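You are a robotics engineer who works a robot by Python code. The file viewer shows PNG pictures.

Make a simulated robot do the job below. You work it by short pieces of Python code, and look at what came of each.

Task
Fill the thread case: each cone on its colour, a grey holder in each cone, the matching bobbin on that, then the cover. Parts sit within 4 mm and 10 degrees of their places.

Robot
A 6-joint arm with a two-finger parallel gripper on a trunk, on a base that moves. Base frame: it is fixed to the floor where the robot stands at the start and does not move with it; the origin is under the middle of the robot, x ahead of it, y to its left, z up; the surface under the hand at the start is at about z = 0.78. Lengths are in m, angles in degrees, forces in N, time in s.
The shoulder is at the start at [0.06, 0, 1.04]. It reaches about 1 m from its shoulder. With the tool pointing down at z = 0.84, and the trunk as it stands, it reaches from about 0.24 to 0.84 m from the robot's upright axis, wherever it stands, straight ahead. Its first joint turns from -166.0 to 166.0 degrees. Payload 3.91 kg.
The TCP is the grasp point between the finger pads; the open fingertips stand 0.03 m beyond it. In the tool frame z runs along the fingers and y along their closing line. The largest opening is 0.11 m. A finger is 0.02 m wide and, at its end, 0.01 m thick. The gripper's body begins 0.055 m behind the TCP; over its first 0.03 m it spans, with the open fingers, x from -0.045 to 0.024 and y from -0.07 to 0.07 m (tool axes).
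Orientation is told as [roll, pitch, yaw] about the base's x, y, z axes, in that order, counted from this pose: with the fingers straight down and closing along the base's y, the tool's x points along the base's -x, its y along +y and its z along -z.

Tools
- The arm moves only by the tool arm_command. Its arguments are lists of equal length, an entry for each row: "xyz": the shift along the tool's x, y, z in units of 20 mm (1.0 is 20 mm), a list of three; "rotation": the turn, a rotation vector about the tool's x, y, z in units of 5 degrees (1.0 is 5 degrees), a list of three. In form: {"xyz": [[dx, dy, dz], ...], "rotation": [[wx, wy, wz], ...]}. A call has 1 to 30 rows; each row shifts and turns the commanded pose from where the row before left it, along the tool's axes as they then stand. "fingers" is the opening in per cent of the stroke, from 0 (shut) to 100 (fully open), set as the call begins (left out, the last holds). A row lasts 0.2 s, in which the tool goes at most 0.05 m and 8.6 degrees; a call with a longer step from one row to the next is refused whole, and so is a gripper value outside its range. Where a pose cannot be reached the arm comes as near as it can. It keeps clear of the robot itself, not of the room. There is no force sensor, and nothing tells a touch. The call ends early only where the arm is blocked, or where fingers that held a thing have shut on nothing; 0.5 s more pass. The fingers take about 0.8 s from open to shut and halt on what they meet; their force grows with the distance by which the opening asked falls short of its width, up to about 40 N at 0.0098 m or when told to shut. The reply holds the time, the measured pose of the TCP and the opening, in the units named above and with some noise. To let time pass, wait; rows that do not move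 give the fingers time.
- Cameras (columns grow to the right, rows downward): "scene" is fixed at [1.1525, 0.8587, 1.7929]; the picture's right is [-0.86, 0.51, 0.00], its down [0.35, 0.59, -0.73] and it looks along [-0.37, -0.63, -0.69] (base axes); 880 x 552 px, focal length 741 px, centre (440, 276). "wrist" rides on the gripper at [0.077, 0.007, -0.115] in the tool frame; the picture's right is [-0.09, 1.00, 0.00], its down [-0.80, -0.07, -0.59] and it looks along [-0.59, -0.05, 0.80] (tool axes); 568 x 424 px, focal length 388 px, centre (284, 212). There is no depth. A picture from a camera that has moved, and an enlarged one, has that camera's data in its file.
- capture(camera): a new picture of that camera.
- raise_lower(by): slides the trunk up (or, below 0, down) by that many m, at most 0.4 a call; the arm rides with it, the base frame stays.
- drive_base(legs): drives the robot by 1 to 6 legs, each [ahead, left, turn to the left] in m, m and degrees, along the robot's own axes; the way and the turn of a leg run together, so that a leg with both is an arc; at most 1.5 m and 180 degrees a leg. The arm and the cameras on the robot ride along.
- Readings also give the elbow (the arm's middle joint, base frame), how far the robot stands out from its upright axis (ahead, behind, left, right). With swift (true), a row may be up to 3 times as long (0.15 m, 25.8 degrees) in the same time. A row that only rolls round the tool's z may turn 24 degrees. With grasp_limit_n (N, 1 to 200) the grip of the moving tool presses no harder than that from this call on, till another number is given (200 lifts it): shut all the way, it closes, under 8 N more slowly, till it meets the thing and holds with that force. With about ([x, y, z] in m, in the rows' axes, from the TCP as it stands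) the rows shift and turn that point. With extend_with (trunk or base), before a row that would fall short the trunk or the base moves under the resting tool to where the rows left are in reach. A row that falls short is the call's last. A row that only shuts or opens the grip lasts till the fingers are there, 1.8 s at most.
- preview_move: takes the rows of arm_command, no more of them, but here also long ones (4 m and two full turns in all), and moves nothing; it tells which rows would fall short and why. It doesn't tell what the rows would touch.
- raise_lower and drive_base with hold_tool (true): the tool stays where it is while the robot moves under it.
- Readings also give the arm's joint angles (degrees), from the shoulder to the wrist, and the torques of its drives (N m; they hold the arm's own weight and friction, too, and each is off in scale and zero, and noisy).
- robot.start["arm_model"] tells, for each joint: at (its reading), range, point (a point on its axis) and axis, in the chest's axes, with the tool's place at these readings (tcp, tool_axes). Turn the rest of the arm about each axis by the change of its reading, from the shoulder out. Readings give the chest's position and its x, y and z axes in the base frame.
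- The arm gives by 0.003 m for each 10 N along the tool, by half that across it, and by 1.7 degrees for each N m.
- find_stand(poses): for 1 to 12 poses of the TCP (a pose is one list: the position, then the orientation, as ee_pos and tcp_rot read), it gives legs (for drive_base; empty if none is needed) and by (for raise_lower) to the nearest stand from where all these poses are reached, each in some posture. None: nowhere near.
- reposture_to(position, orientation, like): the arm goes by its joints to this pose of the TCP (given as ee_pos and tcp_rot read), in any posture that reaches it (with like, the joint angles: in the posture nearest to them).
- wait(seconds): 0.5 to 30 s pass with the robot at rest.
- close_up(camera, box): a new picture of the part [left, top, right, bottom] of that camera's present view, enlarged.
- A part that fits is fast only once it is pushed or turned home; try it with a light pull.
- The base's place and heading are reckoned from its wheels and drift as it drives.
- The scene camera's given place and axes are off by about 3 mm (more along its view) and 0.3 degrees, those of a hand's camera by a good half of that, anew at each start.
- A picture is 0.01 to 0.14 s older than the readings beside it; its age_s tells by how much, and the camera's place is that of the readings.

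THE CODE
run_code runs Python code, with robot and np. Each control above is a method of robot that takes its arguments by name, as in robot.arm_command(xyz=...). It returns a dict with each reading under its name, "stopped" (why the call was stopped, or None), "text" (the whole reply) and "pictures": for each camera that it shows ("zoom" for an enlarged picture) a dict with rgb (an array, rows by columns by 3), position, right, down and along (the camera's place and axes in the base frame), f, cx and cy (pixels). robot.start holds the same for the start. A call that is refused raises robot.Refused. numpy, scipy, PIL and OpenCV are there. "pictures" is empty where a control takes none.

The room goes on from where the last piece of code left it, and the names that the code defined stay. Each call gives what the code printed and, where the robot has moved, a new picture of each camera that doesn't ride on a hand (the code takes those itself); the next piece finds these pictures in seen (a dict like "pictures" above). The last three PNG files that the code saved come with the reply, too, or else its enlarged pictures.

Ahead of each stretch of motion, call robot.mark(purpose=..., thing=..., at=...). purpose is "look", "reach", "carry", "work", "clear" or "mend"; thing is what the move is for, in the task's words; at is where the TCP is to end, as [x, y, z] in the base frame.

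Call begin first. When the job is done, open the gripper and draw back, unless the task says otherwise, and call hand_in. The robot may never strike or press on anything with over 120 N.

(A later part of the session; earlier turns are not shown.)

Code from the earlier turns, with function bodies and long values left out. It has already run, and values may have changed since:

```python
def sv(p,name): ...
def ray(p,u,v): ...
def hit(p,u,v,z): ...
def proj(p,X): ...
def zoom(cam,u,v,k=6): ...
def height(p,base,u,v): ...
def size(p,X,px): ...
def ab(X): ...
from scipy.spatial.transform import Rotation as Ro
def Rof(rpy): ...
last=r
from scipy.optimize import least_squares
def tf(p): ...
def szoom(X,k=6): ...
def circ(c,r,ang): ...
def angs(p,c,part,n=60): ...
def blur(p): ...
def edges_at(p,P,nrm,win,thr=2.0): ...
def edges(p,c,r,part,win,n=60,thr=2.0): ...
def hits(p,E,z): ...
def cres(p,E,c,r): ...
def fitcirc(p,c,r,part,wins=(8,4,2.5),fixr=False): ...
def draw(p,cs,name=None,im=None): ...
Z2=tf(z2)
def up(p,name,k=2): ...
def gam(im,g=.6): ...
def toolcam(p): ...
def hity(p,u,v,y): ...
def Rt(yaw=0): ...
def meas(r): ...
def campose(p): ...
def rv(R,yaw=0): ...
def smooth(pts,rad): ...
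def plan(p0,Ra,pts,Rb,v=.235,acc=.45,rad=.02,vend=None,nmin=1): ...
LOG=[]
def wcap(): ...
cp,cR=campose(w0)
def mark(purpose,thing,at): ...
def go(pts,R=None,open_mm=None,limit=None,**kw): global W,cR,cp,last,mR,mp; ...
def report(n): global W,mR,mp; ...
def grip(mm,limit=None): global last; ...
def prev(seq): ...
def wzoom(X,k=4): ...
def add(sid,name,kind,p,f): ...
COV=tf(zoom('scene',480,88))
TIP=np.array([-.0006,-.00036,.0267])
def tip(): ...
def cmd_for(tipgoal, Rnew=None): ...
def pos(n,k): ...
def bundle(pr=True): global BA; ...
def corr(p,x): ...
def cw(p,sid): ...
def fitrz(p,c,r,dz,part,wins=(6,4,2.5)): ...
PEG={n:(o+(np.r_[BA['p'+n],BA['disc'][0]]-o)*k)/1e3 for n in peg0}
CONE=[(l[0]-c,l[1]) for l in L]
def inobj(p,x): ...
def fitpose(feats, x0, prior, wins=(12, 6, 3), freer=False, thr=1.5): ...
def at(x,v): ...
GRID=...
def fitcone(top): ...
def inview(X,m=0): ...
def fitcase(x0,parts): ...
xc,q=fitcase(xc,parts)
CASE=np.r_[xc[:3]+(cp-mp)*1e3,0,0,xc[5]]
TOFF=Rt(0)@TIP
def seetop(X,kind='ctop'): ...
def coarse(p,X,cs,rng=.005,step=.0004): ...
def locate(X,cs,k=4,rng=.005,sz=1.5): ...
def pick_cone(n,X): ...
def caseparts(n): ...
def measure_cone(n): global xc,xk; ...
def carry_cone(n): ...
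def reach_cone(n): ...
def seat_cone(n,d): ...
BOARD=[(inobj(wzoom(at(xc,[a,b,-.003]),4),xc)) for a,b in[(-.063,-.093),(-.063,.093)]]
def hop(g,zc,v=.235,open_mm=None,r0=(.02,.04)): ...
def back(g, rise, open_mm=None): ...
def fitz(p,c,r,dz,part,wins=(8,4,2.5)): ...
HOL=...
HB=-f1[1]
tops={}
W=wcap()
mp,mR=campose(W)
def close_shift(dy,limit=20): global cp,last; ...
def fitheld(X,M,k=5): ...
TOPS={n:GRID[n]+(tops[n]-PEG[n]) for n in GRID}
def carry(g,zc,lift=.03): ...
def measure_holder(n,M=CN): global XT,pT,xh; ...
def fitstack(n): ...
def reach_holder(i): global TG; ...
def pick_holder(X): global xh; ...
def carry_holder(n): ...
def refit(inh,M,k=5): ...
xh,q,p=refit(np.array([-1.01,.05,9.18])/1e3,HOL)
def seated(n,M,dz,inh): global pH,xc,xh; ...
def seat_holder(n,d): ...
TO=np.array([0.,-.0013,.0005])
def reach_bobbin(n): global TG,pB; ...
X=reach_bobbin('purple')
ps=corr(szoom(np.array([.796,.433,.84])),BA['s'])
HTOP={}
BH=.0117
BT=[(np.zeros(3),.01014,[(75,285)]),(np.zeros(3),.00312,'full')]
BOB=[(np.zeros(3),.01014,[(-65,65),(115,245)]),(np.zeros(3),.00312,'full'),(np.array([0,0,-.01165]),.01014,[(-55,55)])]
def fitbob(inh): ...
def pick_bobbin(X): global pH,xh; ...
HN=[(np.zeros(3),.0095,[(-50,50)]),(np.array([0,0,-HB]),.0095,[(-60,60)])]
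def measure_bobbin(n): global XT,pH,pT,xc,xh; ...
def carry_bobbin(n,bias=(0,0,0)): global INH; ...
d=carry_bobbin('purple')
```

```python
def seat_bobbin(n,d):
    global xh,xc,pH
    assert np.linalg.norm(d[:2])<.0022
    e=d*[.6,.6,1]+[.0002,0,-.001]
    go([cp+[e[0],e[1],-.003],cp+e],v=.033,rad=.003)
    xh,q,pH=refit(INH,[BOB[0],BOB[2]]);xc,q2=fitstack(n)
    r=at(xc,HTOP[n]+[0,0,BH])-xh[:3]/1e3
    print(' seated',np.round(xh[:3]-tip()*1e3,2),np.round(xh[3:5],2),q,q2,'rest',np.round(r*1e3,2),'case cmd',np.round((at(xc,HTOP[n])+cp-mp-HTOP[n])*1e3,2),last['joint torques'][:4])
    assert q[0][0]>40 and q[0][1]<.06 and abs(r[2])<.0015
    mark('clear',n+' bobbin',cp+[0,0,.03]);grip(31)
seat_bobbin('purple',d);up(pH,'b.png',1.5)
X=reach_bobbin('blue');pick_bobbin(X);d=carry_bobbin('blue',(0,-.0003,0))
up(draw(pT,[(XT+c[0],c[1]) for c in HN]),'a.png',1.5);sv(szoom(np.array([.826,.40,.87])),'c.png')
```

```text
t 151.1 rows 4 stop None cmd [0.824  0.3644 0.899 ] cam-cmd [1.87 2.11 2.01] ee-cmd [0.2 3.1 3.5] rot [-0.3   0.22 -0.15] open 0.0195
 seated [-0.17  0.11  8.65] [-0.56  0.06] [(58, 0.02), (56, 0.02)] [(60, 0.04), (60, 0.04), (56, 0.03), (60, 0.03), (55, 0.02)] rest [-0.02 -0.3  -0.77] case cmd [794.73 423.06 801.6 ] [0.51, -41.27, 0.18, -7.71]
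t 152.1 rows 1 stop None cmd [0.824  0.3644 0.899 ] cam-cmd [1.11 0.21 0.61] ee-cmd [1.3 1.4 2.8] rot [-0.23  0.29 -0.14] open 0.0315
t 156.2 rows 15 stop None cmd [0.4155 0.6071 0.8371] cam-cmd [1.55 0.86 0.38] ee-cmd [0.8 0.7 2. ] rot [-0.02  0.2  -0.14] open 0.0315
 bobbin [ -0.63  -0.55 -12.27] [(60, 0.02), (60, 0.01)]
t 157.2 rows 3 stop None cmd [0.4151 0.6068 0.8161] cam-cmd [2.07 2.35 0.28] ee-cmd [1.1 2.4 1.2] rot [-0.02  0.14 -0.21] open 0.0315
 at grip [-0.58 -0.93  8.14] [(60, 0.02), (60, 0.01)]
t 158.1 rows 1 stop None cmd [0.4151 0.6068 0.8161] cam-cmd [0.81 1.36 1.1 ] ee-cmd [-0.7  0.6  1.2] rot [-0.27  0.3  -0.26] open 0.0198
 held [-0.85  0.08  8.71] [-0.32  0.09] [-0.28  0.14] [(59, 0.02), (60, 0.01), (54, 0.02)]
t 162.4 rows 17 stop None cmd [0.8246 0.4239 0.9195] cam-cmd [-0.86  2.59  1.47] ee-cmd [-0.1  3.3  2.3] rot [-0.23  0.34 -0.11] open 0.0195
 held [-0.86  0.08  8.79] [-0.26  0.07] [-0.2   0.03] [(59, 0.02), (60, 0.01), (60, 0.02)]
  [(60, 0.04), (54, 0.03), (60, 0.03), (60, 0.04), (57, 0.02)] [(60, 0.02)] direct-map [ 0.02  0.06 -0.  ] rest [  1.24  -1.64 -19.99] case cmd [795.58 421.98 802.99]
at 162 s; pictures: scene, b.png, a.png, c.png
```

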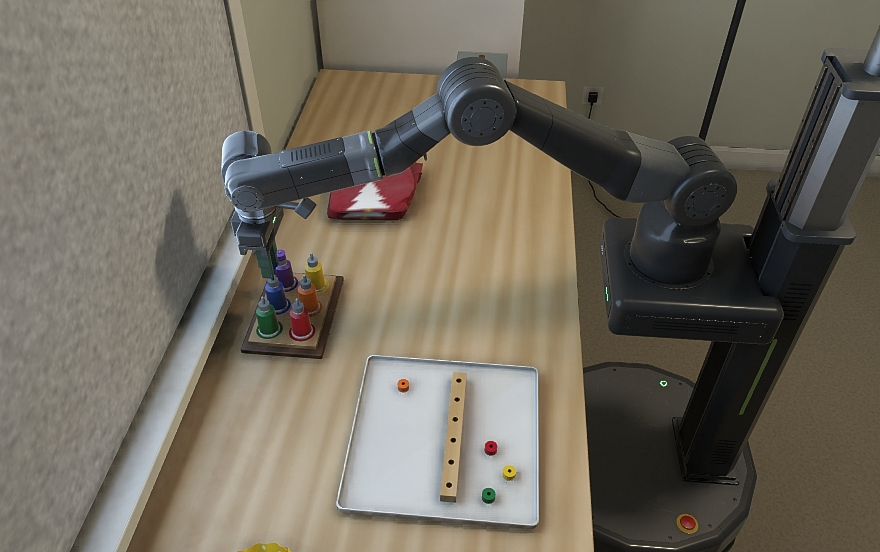

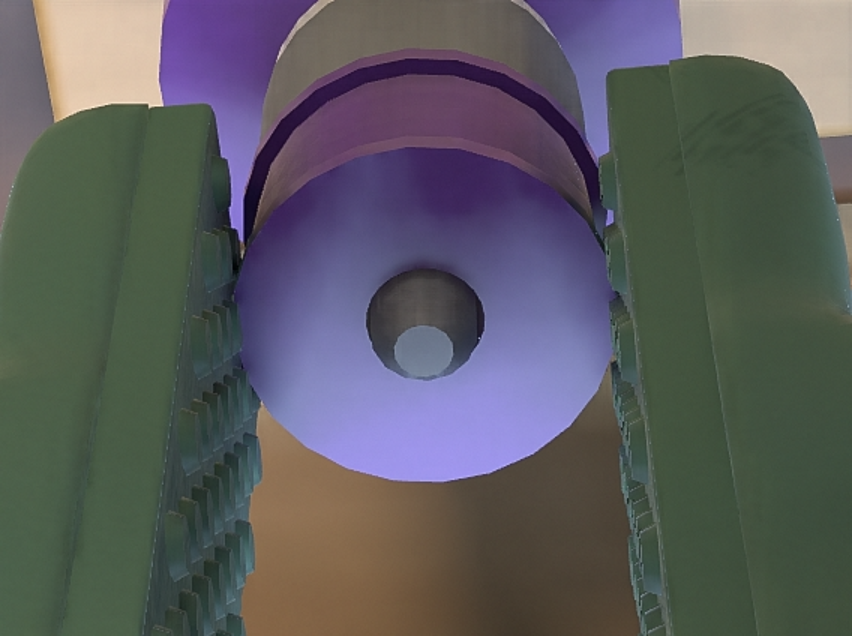

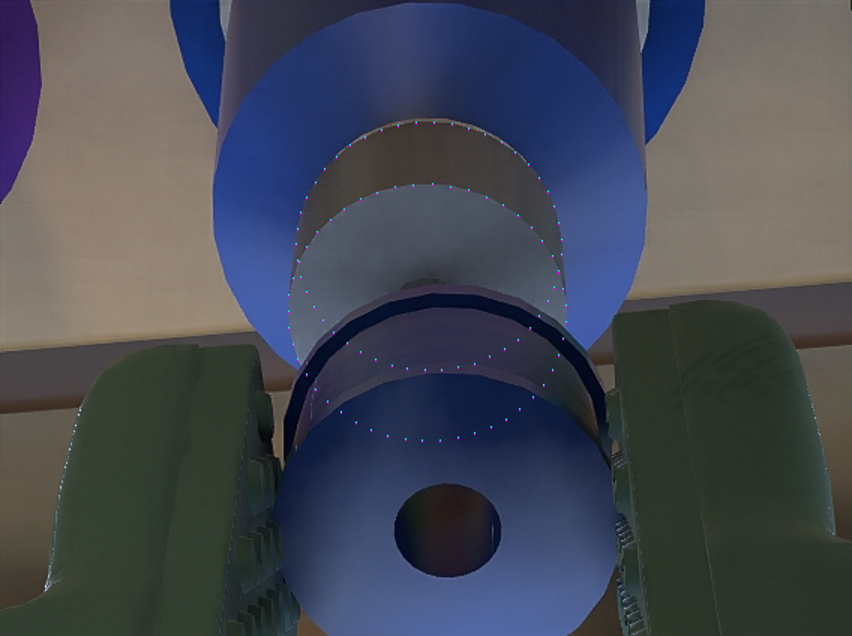

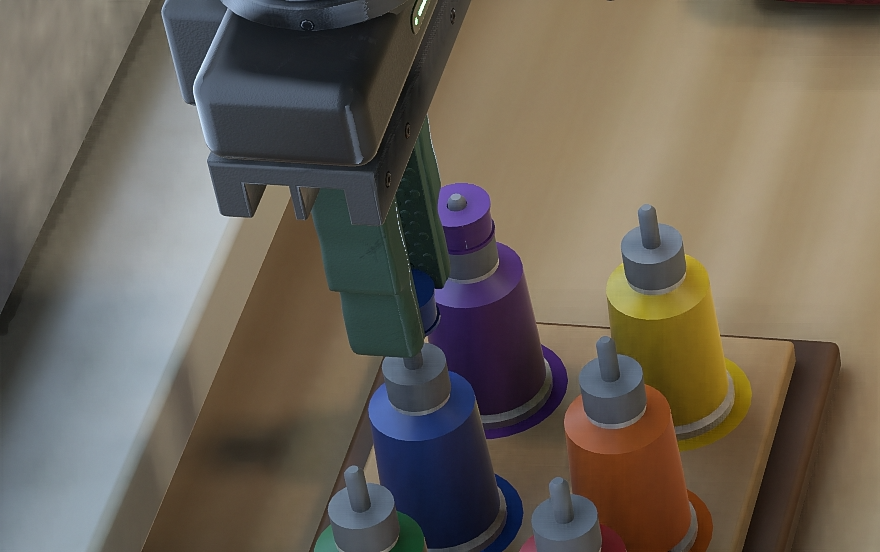

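```python
def place_bobbin(n,d):
    if np.linalg.norm(d[:2])>.0014:
        assert np.linalg.norm(d[:2])<.004
        go([cp+[.7*d[0],.7*d[1],min(0,d[2]+.018)]],v=.03,nmin=2);d=measure_bobbin(n)
    assert np.linalg.norm(d[:2])<=.0014
    seat_bobbin(n,d)
place_bobbin('blue',d)
CASE[:3]=[794.8,423.0,803.2];TO=np.array([-.0008,-.0018,0])
X=reach_bobbin('green');pick_bobbin(X);d=carry_bobbin('green')
up(draw(pT,[(XT+c[0],c[1]) for c in HN]),'a.png',1.5);sv(szoom(np.array([.826,.44,.87])),'c.png')
```

```text
t 163.1 rows 2 stop None cmd [0.8255 0.4227 0.9175] cam-cmd [0.41 2.19 1.02] ee-cmd [1.4 2.8 2.7] rot [-0.17  0.36 -0.23] open 0.0195
 held [-0.86  0.07  8.79] [-0.18  0.1 ] [-0.17  0.02] [(57, 0.02), (60, 0.01), (60, 0.02)]
  [(60, 0.05), (54, 0.03), (60, 0.04), (60, 0.04), (57, 0.03)] [(60, 0.02)] direct-map [0.03 0.06 0.  ] rest [ -0.03   0.07 -18.31] case cmd [795.18 422.6  802.68]
t 164.2 rows 4 stop None cmd [0.8256 0.4228 0.8982] cam-cmd [0.27 0.68 2.42] ee-cmd [-0.3  1.7  3.9] rot [-0.29  0.31 -0.18] open 0.0195
 seated [-0.86  0.09  8.79] [-0.4   0.12] [(59, 0.02), (57, 0.02)] [(60, 0.03), (55, 0.02), (60, 0.04), (60, 0.04), (55, 0.02)] rest [ 0.5   0.68 -0.53] case cmd [795.93 423.22 801.16] [1.11, -41.81, 0.12, -7.19]
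t 165.0 rows 1 stop None cmd [0.8256 0.4228 0.8982] cam-cmd [0.55 0.77 1.6 ] ee-cmd [1.1 0.7 2.6] rot [-0.33  0.39 -0.21] open 0.0317
t 169.1 rows 16 stop None cmd [0.4147 0.7744 0.8366] cam-cmd [ 1.61  0.77 -0.68] ee-cmd [1.2 1.  0. ] rot [-0.29  0.35 -0.21] open 0.0317
 bobbin [ -0.62   0.13 -11.46] [(60, 0.02), (60, 0.01)]
t 170.2 rows 3 stop None cmd [0.4144 0.7745 0.8161] cam-cmd [ 1.59  0.07 -0.9 ] ee-cmd [0.6 1.8 1. ] rot [-0.43  0.36 -0.18] open 0.0317
 at grip [-0.27  0.12  9.27] [(60, 0.02), (60, 0.01)]
t 171.5 rows 1 stop None cmd [0.4144 0.7745 0.8161] cam-cmd [ 1.45  1.59 -0.05] ee-cmd [0.6 1.6 1.6] rot [-0.12  0.15 -0.11] open 0.0195
 held [0.51 0.07 8.97] [-0.4  -0.27] [-0.31 -0.18] [(57, 0.02), (60, 0.01), (56, 0.02)]
t 175.6 rows 18 stop None cmd [0.8235 0.4835 0.919 ] cam-cmd [2.15 1.47 1.29] ee-cmd [2.4 1.5 1.2] rot [-0.14  0.21 -0.21] open 0.0195
 held [0.53 0.08 9.  ] [-0.46 -0.28] [-0.38 -0.35] [(56, 0.03), (60, 0.01), (57, 0.02)]
  [(60, 0.04), (58, 0.04), (60, 0.03), (56, 0.02), (60, 0.05)] [(60, 0.02)] direct-map [0.02 0.06 0.  ] rest [ -1.07   0.6  -19.53] case cmd [793.83 423.45 803.21]
at 176 s; pictures: scene, a.png, c.png
```

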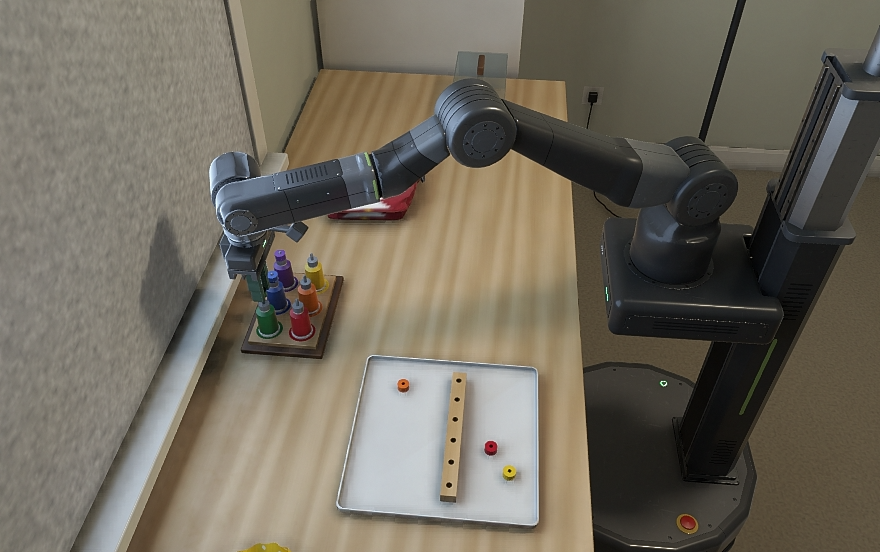

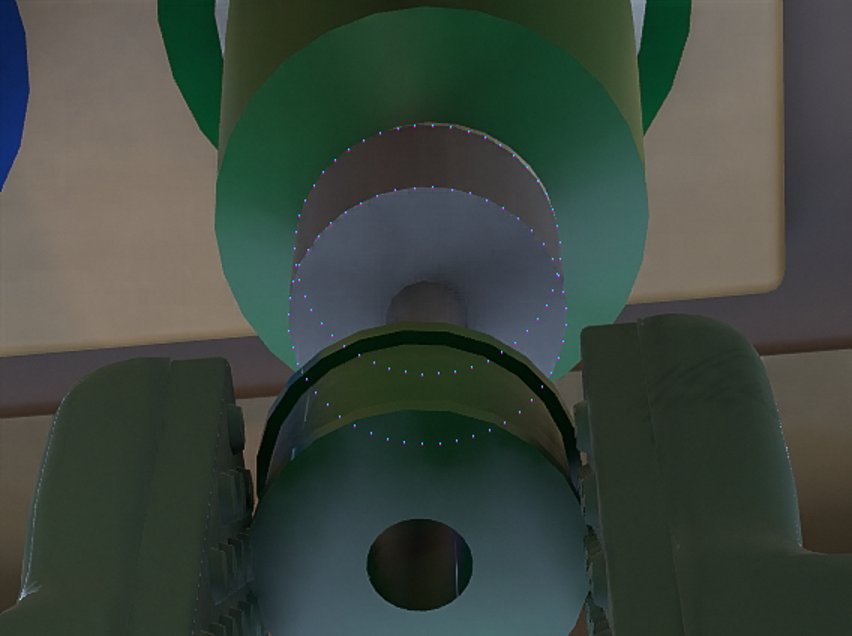

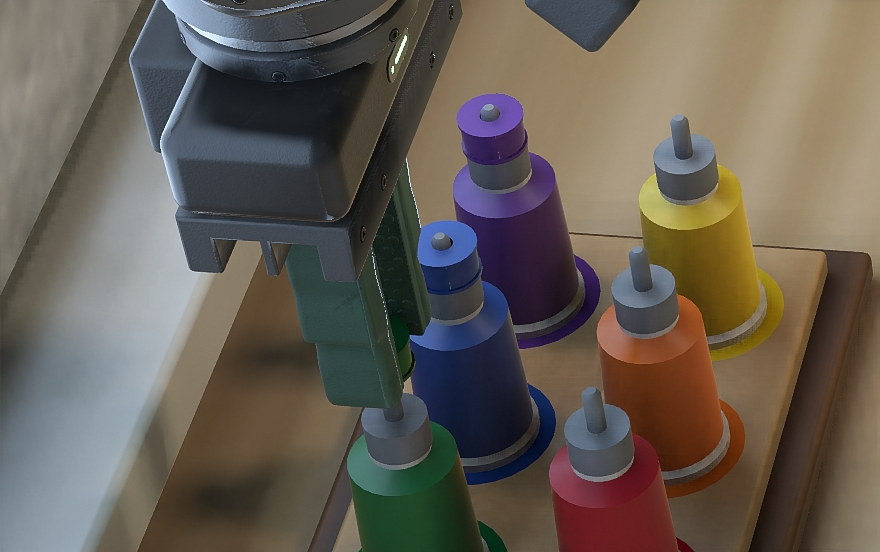

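```python
place_bobbin('green',d)
CASE[:3]=[794.4,423.3,803.2]
for n in['red','orange']:
    if n=='orange':TO=np.array([0,-.0018,.001])
    X=reach_bobbin(n);pick_bobbin(X);d=carry_bobbin(n);place_bobbin(n,d)
up(W,'a.png',1.5);sv(szoom(np.array([.80,.44,.86])),'c.png')
```

```text
t 176.6 rows 4 stop None cmd [0.8231 0.4839 0.8985] cam-cmd [ 0.38 -0.23  2.63] ee-cmd [1.6 0.9 2.7] rot [-0.08  0.12 -0.22] open 0.0195
 seated [0.5  0.07 9.04] [-0.45 -0.3 ] [(58, 0.02), (57, 0.03)] [(60, 0.03), (57, 0.03), (60, 0.04), (59, 0.03), (60, 0.04)] rest [ 0.41  0.79 -0.42] case cmd [794.84 424.13 801.83] [-0.54, -42.24, -0.13, -6.49]
t 177.6 rows 1 stop None cmd [0.8231 0.4839 0.8985] cam-cmd [ 0.29  0.69 -0.59] ee-cmd [1.1 0.4 2.5] rot [-0.15  0.21 -0.22] open 0.0315
t 180.7 rows 14 stop None cmd [0.4147 0.6906 0.8366] cam-cmd [ 1.14  0.85 -0.91] ee-cmd [ 0.5  0.2 -0.9] rot [-0.26  0.15 -0.23] open 0.0315
 bobbin [  0.4   -0.74 -10.71] [(60, 0.03), (60, 0.01)]
t 181.7 rows 3 stop None cmd [0.4149 0.6902 0.8165] cam-cmd [ 0.44  1.4  -0.74] ee-cmd [-0.2  1.5  0.1] rot [-0.14  0.13 -0.21] open 0.0315
 at grip [0.59 0.1  9.16] [(60, 0.02), (60, 0.01)]
t 183.0 rows 1 stop None cmd [0.4149 0.6902 0.8165] cam-cmd [0.99 1.67 0.99] ee-cmd [1.2 0.8 1.9] rot [ 0.05  0.16 -0.16] open 0.0193
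 held [0.32 0.02 8.8 ] [ 0.19 -0.01] [ 0.19 -0.01] [(58, 0.03), (60, 0.01), (54, 0.02)]
t 187.1 rows 16 stop None cmd [0.7634 0.4827 0.9192] cam-cmd [-0.16  0.72  1.61] ee-cmd [0.5 1.2 2.1] rot [ 0.04  0.35 -0.21] open 0.0193
 held [0.32 0.02 8.91] [0.19 0.11] [0.06 0.04] [(57, 0.02), (60, 0.01), (57, 0.02)]
  [(60, 0.04), (58, 0.04), (60, 0.03), (56, 0.02), (60, 0.03)] [(60, 0.02)] direct-map [ 0.06 -0.04 -0.  ] rest [  1.06   0.38 -19.83] case cmd [795.44 423.71 802.98]
t 188.2 rows 4 stop None cmd [0.7642 0.4829 0.8984] cam-cmd [0.22 1.55 1.98] ee-cmd [1.1 1.  2.5] rot [ 0.05  0.39 -0.14] open 0.0193
 seated [0.33 0.03 8.92] [0.17 0.22] [(57, 0.02), (57, 0.02)] [(60, 0.04), (56, 0.03), (60, 0.02), (56, 0.04), (60, 0.03)] rest [-0.62  0.2  -0.24] case cmd [794.59 423.74 801.74] [1.6, -36.19, 0.15, -5.27]
t 189.0 rows 1 stop None cmd [0.7642 0.4829 0.8984] cam-cmd [1.58 0.81 0.51] ee-cmd [1.7 1.2 0.8] rot [ 0.08  0.29 -0.16] open 0.0314
t 191.2 rows 9 stop None cmd [0.5693 0.5799 0.8376] cam-cmd [1.3  2.51 0.04] ee-cmd [ 0.3  3.3 -0.8] rot [-0.07  0.31 -0.23] open 0.0314
 bobbin [ -1.23  -1.85 -12.77] [(60, 0.02), (60, 0.01)]
t 192.3 rows 3 stop None cmd [0.5687 0.5789 0.8164] cam-cmd [1.14 2.51 0.94] ee-cmd [2.3 2.3 2.7] rot [ 0.16  0.14 -0.13] open 0.0314
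 at grip [-0.8  -0.67  7.26] [(60, 0.03), (60, 0.01)]
t 193.7 rows 1 stop None cmd [0.5687 0.5789 0.8164] cam-cmd [1.65 2.42 1.18] ee-cmd [1.8 2.5 3.1] rot [-0.08  0.2  -0.19] open 0.0193
 held [-0.58  0.04  6.95] [-0.11 -0.17] [-0.11 -0.15] [(60, 0.02), (60, 0.01), (56, 0.02)]
t 196.3 rows 12 stop None cmd [0.7642 0.4229 0.9211] cam-cmd [0.79 2.12 1.15] ee-cmd [1.8 2.4 2.5] rot [-0.23  0.23 -0.13] open 0.0193
 held [-0.57  0.07  6.98] [-0.27 -0.24] [-0.28 -0.31] [(58, 0.03), (60, 0.01), (58, 0.02)]
  [(60, 0.05), (57, 0.03), (60, 0.03), (60, 0.03), (54, 0.04)] [(60, 0.02)] direct-map [ 0.01  0.24 -0.  ] rest [  1.03  -0.31 -19.8 ] case cmd [795.48 422.91 802.93]
t 197.4 rows 4 stop None cmd [0.765  0.4227 0.9003] cam-cmd [-0.47  1.29  3.47] ee-cmd [0.7 2.  4.1] rot [-0.12  0.2  -0.06] open 0.0193
 seated [-0.62  0.06  7.08] [-0.16 -0.13] [(58, 0.02), (58, 0.02)] [(60, 0.05), (57, 0.03), (60, 0.04), (60, 0.03), (55, 0.04)] rest [-0.35  0.11 -0.5 ] case cmd [794.83 423.26 801.53] [1.24, -37.34, 0.3, -6.36]
t 198.5 rows 1 stop None cmd [0.765  0.4227 0.9003] cam-cmd [1.36 0.92 2.59] ee-cmd [1.9 1.3 1.7] rot [-0.07  0.26 -0.18] open 0.0312
at 198 s; pictures: scene, a.png, c.png
```

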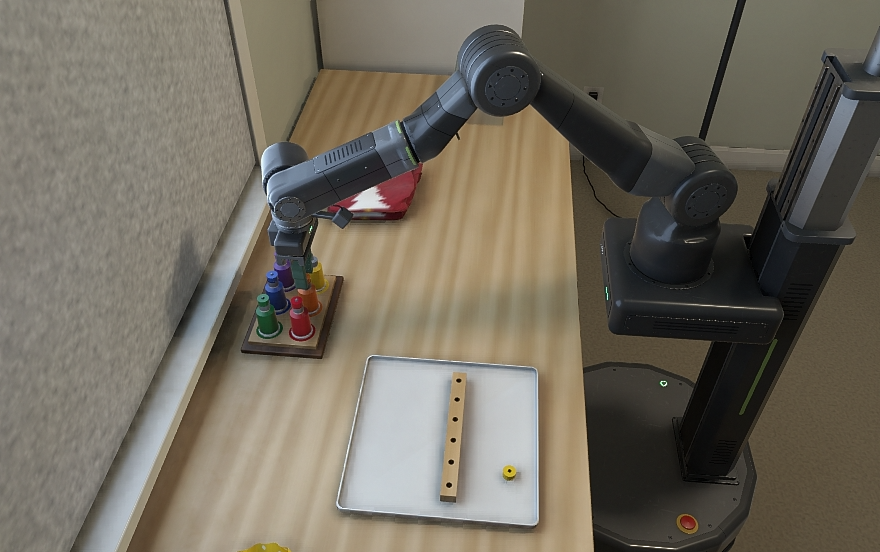

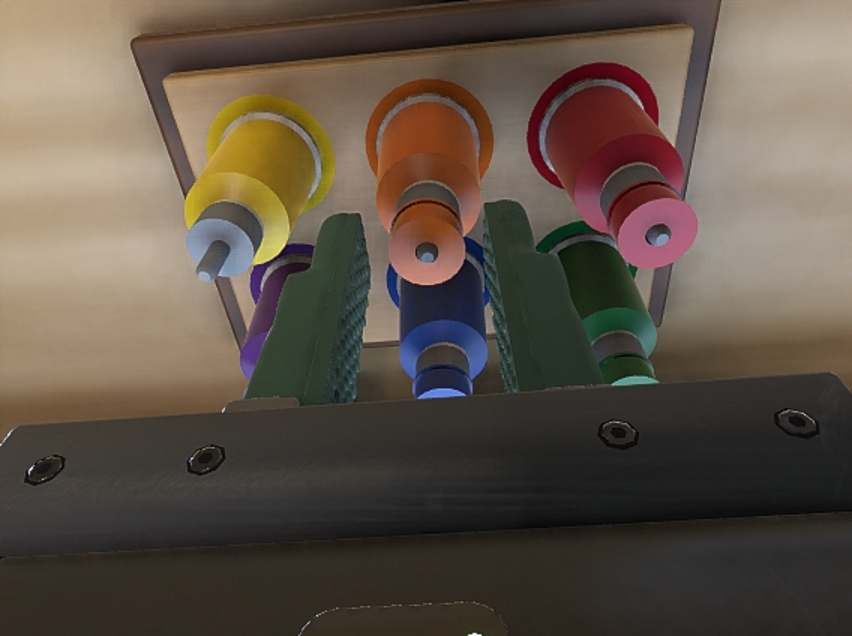

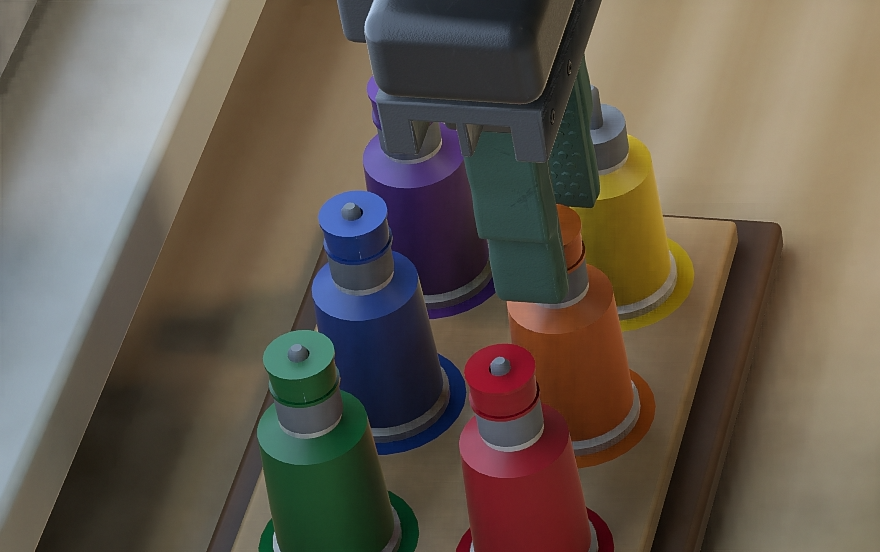

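```python
TO=np.array([-.0008,-.0018,0]);CASE[:3]=[794.7,423.3,803.1]
X=reach_bobbin('yellow');pick_bobbin(X);d=carry_bobbin('yellow');place_bobbin('yellow',d)
pc=corr(COV,BA['s'])
B=[hit(pc,268,484,.7835),hit(pc,577,502,.7835)];print(B)
h=[height(pc,B[0],272.5,269),height(pc,B[1],592,287)];print(h);zt=(h[0][0][2]+h[1][0][2])/2
C4=np.array([hit(pc,u,v,zt) for u,v in[(272.5,269),(592,287),(607,69),(309,54)]]);print(C4,C4.mean(0))
hb=hit(pc,441,200,zt);print('handle',hb,height(pc,hb,443,153),size(pc,hb,38));zh=height(pc,hb,443,153)[0][2];print(hit(pc,452,77,zh))
p2=corr(Z2,BA['s'])
print('step',np.array([hit(p2,u,v,.8042) for u,v in[(180,434),(523,459),(622,104),(309,84)]]))
b=hit(p2,523,459,.8042);print(height(p2,b,522,474))
print(hit(BOARD[0],296,211,-.001),hit(BOARD[1],843-568,68,-.001))
up(gam(COV['rgb'][30:520,230:650],.8),'a.png',2)
```

```text
t 202.5 rows 15 stop None cmd [0.3847 0.7325 0.8366] cam-cmd [ 2.29  1.03 -0.03] ee-cmd [1.5 1.1 1.5] rot [-0.17  0.3  -0.23] open 0.0312
 bobbin [ -0.61  -0.8  -11.63] [(60, 0.02), (60, 0.01)]
t 203.4 rows 3 stop None cmd [0.3844 0.7321 0.816 ] cam-cmd [1.26 2.17 0.91] ee-cmd [0.6 1.8 2.2] rot [-0.19  0.25 -0.08] open 0.0312
 at grip [-0.21 -0.09  8.15] [(60, 0.02), (60, 0.01)]
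t 204.7 rows 1 stop None cmd [0.3844 0.7321 0.816 ] cam-cmd [2.21 2.32 1.  ] ee-cmd [1.  1.7 2.4] rot [-0.33  0.35 -0.19] open 0.0196
 held [-0.15  0.07  8.77] [-0.21  0.1 ] [-0.22  0.02] [(59, 0.02), (60, 0.01), (59, 0.02)]
t 209.3 rows 18 stop None cmd [0.7648 0.3634 0.9191] cam-cmd [0.45 1.63 2.06] ee-cmd [1.8 1.  1.6] rot [-0.08  0.15 -0.2 ] open 0.0196
 held [-0.17  0.04  8.85] [ 0.02 -0.18] [ 0.06 -0.33] [(59, 0.02), (60, 0.01), (59, 0.03)]
  [(60, 0.04), (60, 0.03), (54, 0.04), (60, 0.04), (55, 0.02)] [(60, 0.02)] direct-map [-0.03  0.09  0.  ] rest [  0.19  -0.12 -19.65] case cmd [794.9  423.33 803.03]
t 210.4 rows 4 stop None cmd [0.7651 0.3633 0.8985] cam-cmd [0.68 0.4  2.93] ee-cmd [-0.9  1.9  3.1] rot [-0.21  0.15 -0.16] open 0.0196
 seated [-0.23  0.07  8.96] [-0.13 -0.07] [(59, 0.03), (60, 0.02)] [(60, 0.04), (60, 0.03), (48, 0.05), (60, 0.04), (55, 0.02)] rest [ 0.51 -0.24 -0.94] case cmd [795.46 423.08 801.2 ] [-0.28, -38.01, -0.37, -6.59]
t 211.1 rows 1 stop None cmd [0.7651 0.3633 0.8985] cam-cmd [2.13 2.05 1.07] ee-cmd [0.9 1.4 2.6] rot [-0.15  0.26 -0.1 ] open 0.0313
[array([ 0.558 , -0.2784,  0.7835]), array([ 0.4266, -0.277 ,  0.7835])]
[(array([ 0.5576, -0.2785,  0.8848]), np.float64(0.00043092035537297996)), (array([ 0.4267, -0.277 ,  0.8846]), np.float64(0.00010175765240961557))]
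[[ 0.5576 -0.2786  0.8847]
 [ 0.4267 -0.2768  0.8847]
 [ 0.4256 -0.4688  0.8847]
 [ 0.5569 -0.47    0.8847]] [ 0.4917 -0.3736  0.8847]
handle [ 0.4919 -0.3435  0.8847] (array([ 0.4919, -0.3435,  0.9061]), np.float64(3.638210636735962e-05)) 0.015948863517382752
[ 0.4917 -0.4117  0.9061]
step [[0.8561 0.5181 0.8042]
 [0.7326 0.5181 0.8042]
 [0.7334 0.3344 0.8042]
 [0.8572 0.3349 0.8042]]
(array([0.7338, 0.5185, 0.7965]), np.float64(0.0012023081327440727))
[-0.0617 -0.0909 -0.001 ] [-0.0618  0.0914 -0.001 ]
at 211 s; pictures: scene, a.png
```

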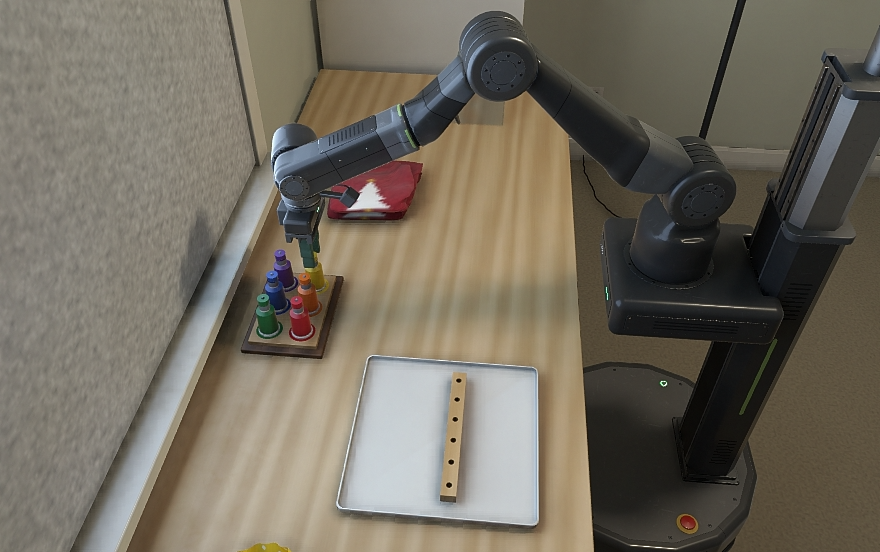

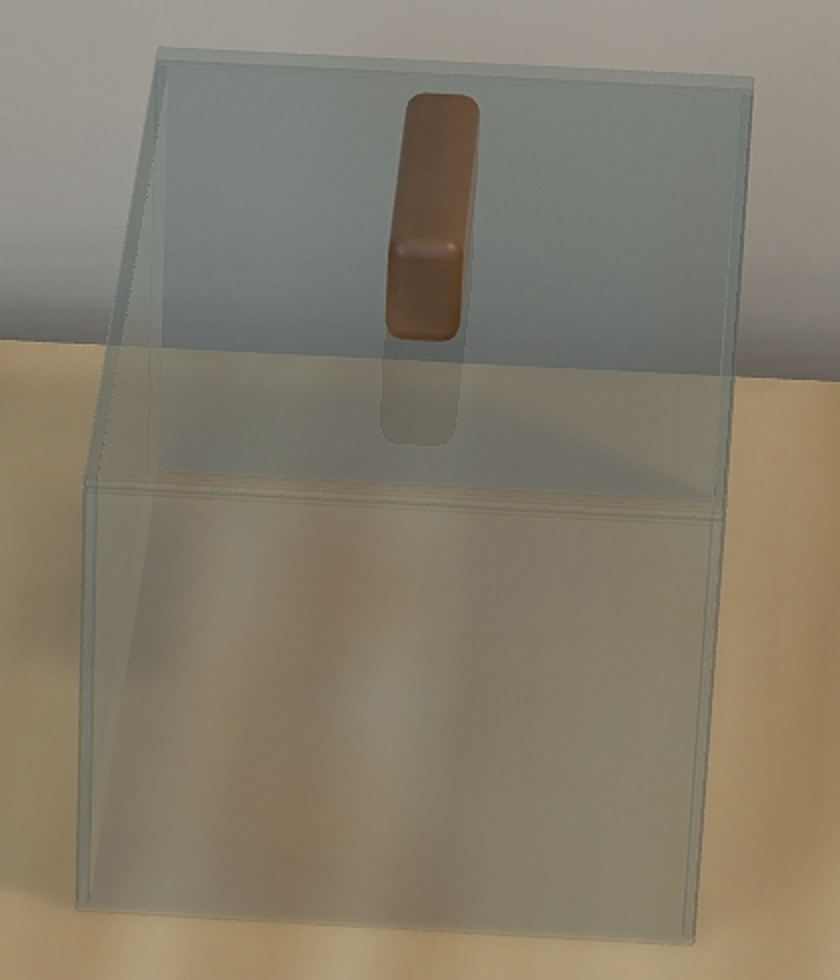

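```python
print('mean tool tilt',np.mean([rv(l[5]) for l in LOG[-30:]],0),np.mean([rv(l[3]) for l in LOG[-30:]],0))
Rc=Ro.from_euler('z',-90.1,degrees=True).as_matrix()@Ro.from_rotvec([.05,-.12,0],degrees=True).as_matrix()@cR
hc=np.array([.4917,-.3745,.908]);g=hc-Rc@TIP+[0,0,.016]
pts=[np.r_[cp[:2],.96],np.r_[g[:2],g[2]+.025],g];kw=dict(rad=[(.035,.07),(.07,.022)],vend=(.015,.05))
xyz,rot=plan(cp,cR,pts,Rc,**kw);print(len(xyz),robot.preview_move(xyz=xyz,rotation=rot)['text'])
mark('reach','cover',g-[0,0,.035])
go(pts,R=Rc,open_mm=34,**kw);print(rv(mR,-90),last['text'])
def box(a,b,z0,z1):
    c=[(-a,-b),(a,-b),(a,b),(-a,b)];L=[]
    for i in range(4):
        L+=[(np.r_[c[i],z],np.r_[c[(i+1)%4],z]) for z in(z0,z1)]+[(np.r_[c[i],z0],np.r_[c[i],z1])]
    return L
def drawl(p,L,n=25,im=None):
    im=p['rgb'].copy() if im is None else im
    for A,B in L:
        for u,v in proj(p,np.linspace(A,B,n)):
            if 0<=u<im.shape[1] and 0<=v<im.shape[0]: im[int(v),int(u)]=(255,0,255)
    return im
xv=np.array([491.7,-373.6,783.5,0,0,-.3])
up(drawl(inobj(W,xv),box(.0655,.0955,0,.101)+box(.008,.035,.101,.125)),'a.png',2)
sv(szoom(np.array([.796,.433,.84])),'c.png')
```

```text
mean tool tilt [-0.0796  0.2268 -0.1832] [-0.1412  0.2503 -0.1785]
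22 every row is in reach
t 216.6 rows 22 stop None cmd [ 0.492  -0.374   0.9507] cam-cmd [-0.89  1.26 -0.12] ee-cmd [-1.4  2.6  2.3] rot [  0.43   0.03 -90.33] open 0.0346
[ 0.2925 -0.2547 -0.334 ] time_s: 216.6
ee_pos: [0.1817, -0.5879, 0.953]
tcp_rot: [0.2, 0.3, -126.1]
opening: 0.0346
joint angles: [54.7, 74.5, 0.0, 14.2, 0.3, 91.2, 35.9]
joint torques: [0.21, -45.01, 0.23, -8.22, -1.1, 0.27, 0.07]
elbow: [0.2488, -0.2239, 1.2031]
joints allow a turn about the tool's z of: [130.0, -200.0]
trunk travel left (down, up): [-0.455, 0.085]
robot x, y, heading: [0.2009, 0.2084, -35.3]
stands out: [0.549, 0.28, 0.28, 0.712]
chest position: [0.2003, 0.2077, 1.0399]
chest axes: [[0.815, -0.5795, -0.001], [0.5795, 0.815, 0.0023], [-0.0005, -0.0025, 1.0]]
at 217 s; pictures: scene, a.png, c.png
```

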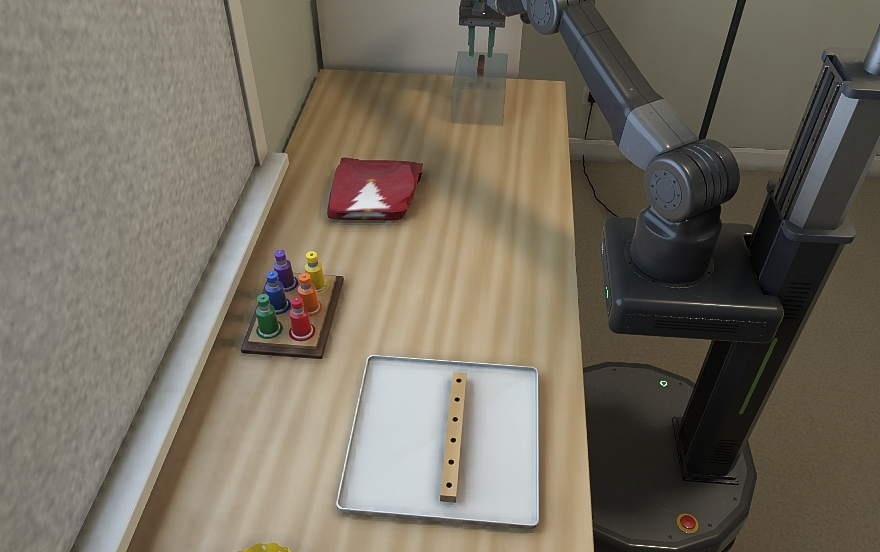

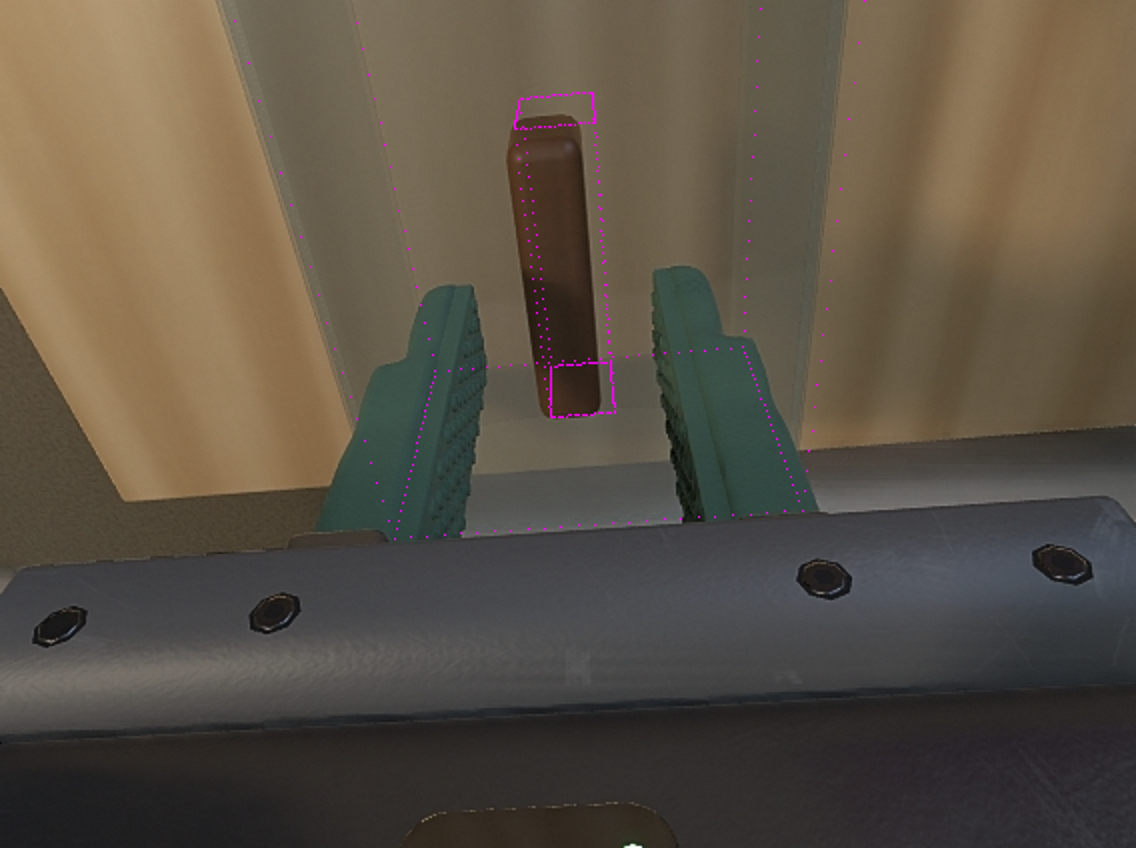

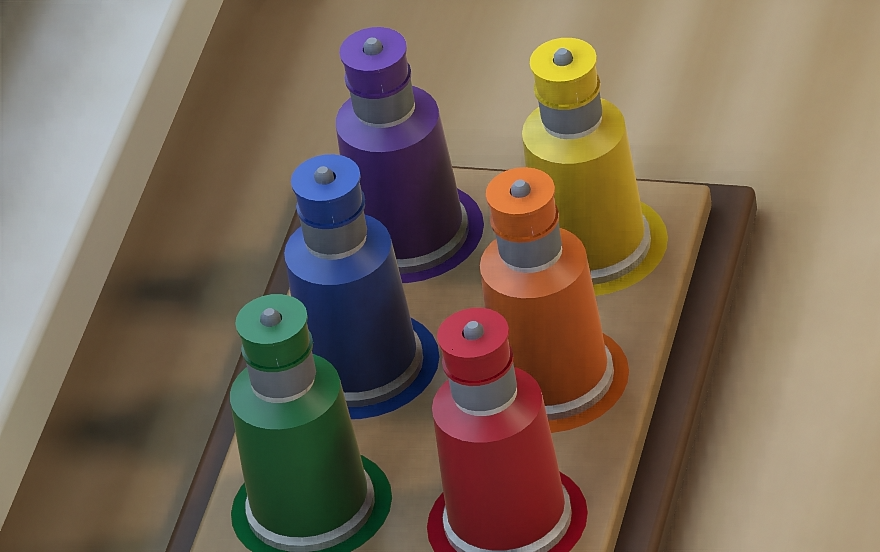

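```python
from scipy.spatial import ConvexHull
i_=np.arange(500)+.5;SPH=np.c_[np.sqrt(1-(1-2*i_/500)**2)[:,None]*np.c_[np.cos(i_*2.39996),np.sin(i_*2.39996)],1-2*i_/500]
def rbox(hx,hy,z0,z1,r):
    C=np.array([[sx*(hx-r),sy*(hy-r),z] for sx in(-1,1) for sy in(-1,1) for z in(z0+r,z1-r)])
    return ((C[:,None]+r*SPH[None]).reshape(-1,3) if r>0 else C)/1e3
def sil_edges(p,P,win,n=120,keep=None,thr=1.2):
    U=proj(p,P);Hh=U[ConvexHull(U).vertices];Hh=np.r_[Hh,Hh[:1]];dl=np.diff(Hh,axis=0);l=np.linalg.norm(dl,axis=1);s=np.r_[0,np.cumsum(l)]
    ss=np.arange(3,s[-1],7.);k=np.searchsorted(s,ss)-1;pt=Hh[k]+dl[k]*((ss-s[k])/l[k])[:,None];nr=np.c_[dl[k,1],-dl[k,0]]/l[k,None]
    h,w=p['rgb'].shape[:2];m=(pt[:,0]>4)&(pt[:,0]<w-4)&(pt[:,1]>4)&(pt[:,1]<h-4)
    if keep is not None:m&=keep(pt)
    E=[];Nn=[]
    for a,b in zip(pt[m],nr[m]):
        e=edges_at(p,a[None],b[None],win,thr)
        if len(e):E.append(e[0]);Nn.append(b)
    return np.array(E).reshape(-1,2),np.array(Nn).reshape(-1,2)
def sil_res(p,P,E,Nn): return (proj(p,P)@Nn.T).max(0)-(E*Nn).sum(1)
def rob(e,sc): return np.sign(e)*sc*np.sqrt(np.log1p((e/sc)**2))
pw=tf(zoom('wrist',278,132,2.5));pl=tf(zoom('wrist',145,100,2.5));pr_=tf(zoom('wrist',410,90,2.5))
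for p in(pc,pw,pl,pr_):blur(p)
# D: cover half x, half y, height, handle half x, half y, height, radius
def shapes(D): return rbox(D[0],D[1],0,D[2],0),rbox(D[3],D[4],D[2],D[2]+D[5],D[6])
def unpack(x): return x[:7],np.r_[x[7:9],783.5,0,0,x[9]],x[10:16]
x=np.r_[65.5,95.5,101,8,33,24,3, 491.7,-373.6,-.3, 489.2,-376.5,783,0,0,-.3];xp=x.copy()
pri=np.r_[1,2,2,1,4,4,2, 5,5,1, 5,5,4,.17,.17,1]
def views(x):
    D,xs,xw=unpack(x);Cb,Hb=shapes(D)
    return [(inobj(pc,xs),Cb),(inobj(pc,xs),Hb),(inobj(pw,xw),Hb),(inobj(pl,xw),Cb),(inobj(pr_,xw),Cb)]
for w in(10,6,4,3):
    Es=[sil_edges(p,P,w,keep=(lambda t:t[:,1]<380) if i>2 else None,thr=.8) for i,(p,P) in enumerate(views(x))]
    f=lambda x:np.r_[rob(np.concatenate([sil_res(p,P,*E) for (p,P),E in zip(views(x),Es)]),w/5)/.7,(x-xp)/pri]
    x=least_squares(f,x,diff_step=1e-6).x
print(np.round(x,2),[(len(E[0]),np.median(abs(sil_res(p,P,*E))).round(2)) for (p,P),E in zip(views(x),Es)])
CD,_,xv=unpack(x);print('handle top - tip',(at(xv,[0,0,(CD[2]+CD[5])/1e3])-tip())*1e3)
ims=[]
for (p,P),E in list(zip(views(x),Es))[2:]:
    im=gam(p['rgb'],.8)
    for u,v in E[0]:im[int(v),int(u)]=(255,0,255)
    ims.append(im)
up(ims[0],'a.png',2);up(np.hstack(ims[1:]),'b.png',1.4)
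```

```text
[  65.75   95.32  102.8     7.9    34.92   23.91    4.05  491.55 -371.61   -0.29  488.49 -377.13  780.76   -0.1     0.08   -0.36] [(211, np.float64(0.23)), (42, np.float64(0.18)), (126, np.float64(0.11)), (56, np.float64(0.1)), (54, np.float64(0.12))]
handle top - tip [ -2.198   -3.7581 -16.4001]
at 217 s; pictures: a.png, b.png
```

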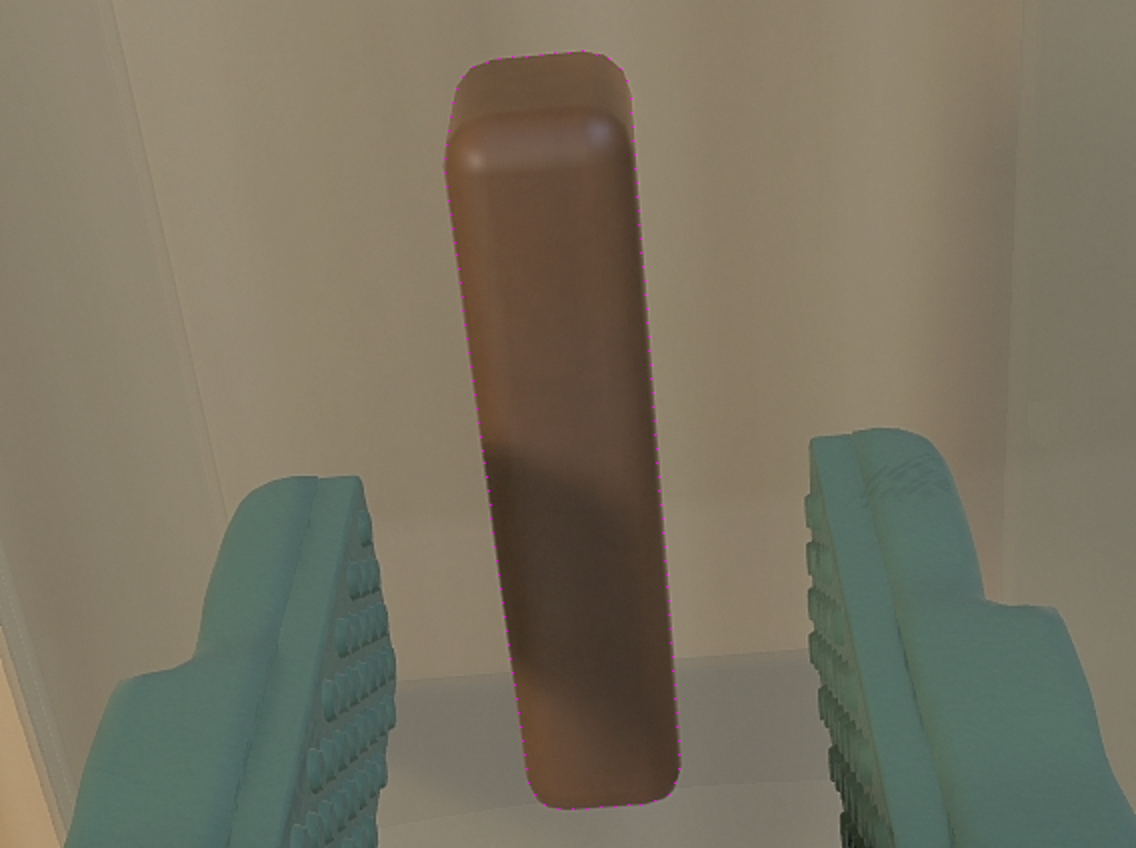

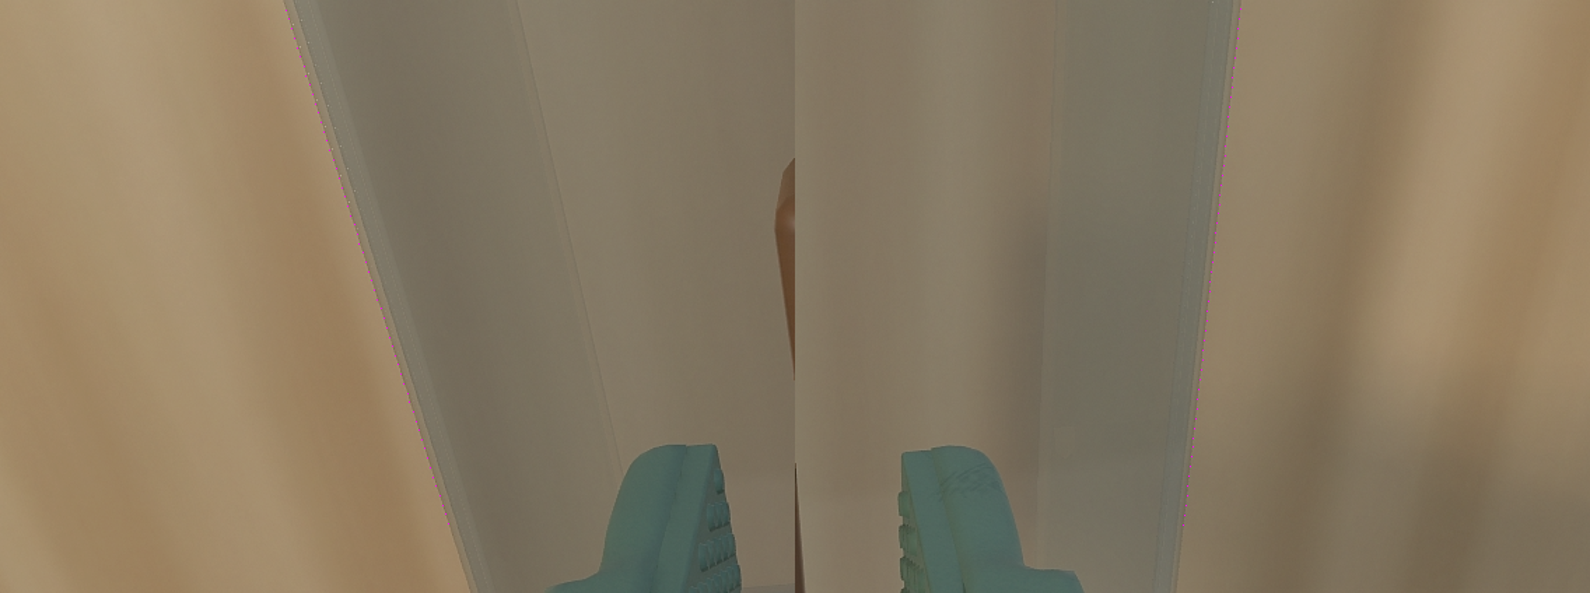

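```python
g=cmd_for(at(xv,[0,0,(CD[2]+4.2)/1e3]));mark('reach','cover',g)
go([[g[0],g[1],cp[2]-.01],g],rad=.01,v=.07)
Cb,Hb=shapes(CD)
def fitcover(x0,tilt=.17,wins=(12,7,4,3)):
    cen=at(x0,[0,0,.115]);u,v=proj(W,cen)
    pw=tf(zoom('wrist',u,v-12,2.0));pl=wzoom(at(x0,[-.0657,.02,.103]),2);pr_=wzoom(at(x0,[.0657,.02,.103]),2)
    vf=proj(pw,mp+mR@np.array([.011,0,.0267]))[1]-12;uc=proj(pw,at(x0,[0,-.035,.126]))
    keeps=[lambda t:(t[:,1]<vf)|((abs(t[:,0]-uc[0])<22)&(t[:,1]>uc[1]-20))]+[(lambda t,p=p:t[:,1]<(235-212)*p['f']/388.5+p['cy']) for p in(pl,pr_)]
    V=lambda x:[(inobj(pw,x),Hb),(inobj(pl,x),Cb),(inobj(pr_,x),Cb)]
    for p in(pw,pl,pr_):blur(p)
    x=np.array(x0,float);xp=x.copy()
    for w in wins:
        Es=[sil_edges(p,P,w,keep=k,thr=.8) for k,(p,P) in zip(keeps,V(x))]
        x=least_squares(lambda x:np.r_[rob(np.concatenate([sil_res(p,P,*E) for (p,P),E in zip(V(x),Es)]),w/5)/.7,(x-xp)/[5,5,5,tilt,tilt,2]],x).x
    q=[(len(E[0]),float(np.median(abs(sil_res(p,P,*E))).round(2))) for (p,P),E in zip(V(x),Es)]
    ims=[]
    for (p,P),E in zip(V(x),Es):
        im=gam(p['rgb'],.8)
        for u,v in E[0]:im[min(int(v),423),min(int(u),567)]=(255,0,255)
        ims.append(im)
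    return x,q,np.hstack([ims[1],ims[0],ims[2]])
def inhand(x): return mR.T@(x[:3]/1e3-mp),mR.T@Ro.from_rotvec(x[3:6],degrees=True).as_matrix()
def fromhand(h): return np.r_[(mp+mR@h[0])*1e3,Ro.from_matrix(mR@h[1]).as_rotvec(degrees=True)]
x0=np.r_[tip()*1e3-[0,0,CD[2]+4.2],-.1,.05,-.35]
xv,q,im=fitcover(x0);e=at(xv,[0,0,CD[2]/1e3])-tip();print(xv,q,e*1e3);H0=inhand(xv)
assert np.linalg.norm(e[:2])<.003
grip(0,40)
xv,q,im=fitcover(fromhand(H0),tilt=1);print(xv,fromhand(H0),q,(at(xv,[0,0,CD[2]/1e3])-tip())*1e3);H1=inhand(xv)
up(im,'a.png',1);up(drawl(inobj(W,xv),box(.0632,.093,0,.1)),'b.png',2)
```

```text
t 217.7 rows 4 stop None cmd [ 0.4898 -0.3778  0.9146] cam-cmd [1.02 1.73 0.59] ee-cmd [2.  2.4 2.2] rot [  0.41   0.18 -90.36] open 0.0346
[ 489.3061 -375.696   781.476    -0.0689    0.1476   -0.585 ] [(48, 0.19), (63, 0.43), (60, 0.44)] [-0.939   0.8739 -4.1991]
t 218.5 rows 1 stop None cmd [ 0.4898 -0.3778  0.9146] cam-cmd [0.13 2.6  1.46] ee-cmd [ 0.8 -0.1  1.6] rot [  0.19   0.09 -90.3 ] open 0.0155
[ 489.0415 -374.8579  781.4767   -0.1175    0.2483   -0.3939] [ 488.2239 -375.2835  782.3511   -0.2658    0.2323   -0.5216] [(50, 0.16), (63, 0.42), (60, 0.09)] [-0.1015  1.0183 -5.0743]
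at 219 s; pictures: scene, a.png, b.png
```

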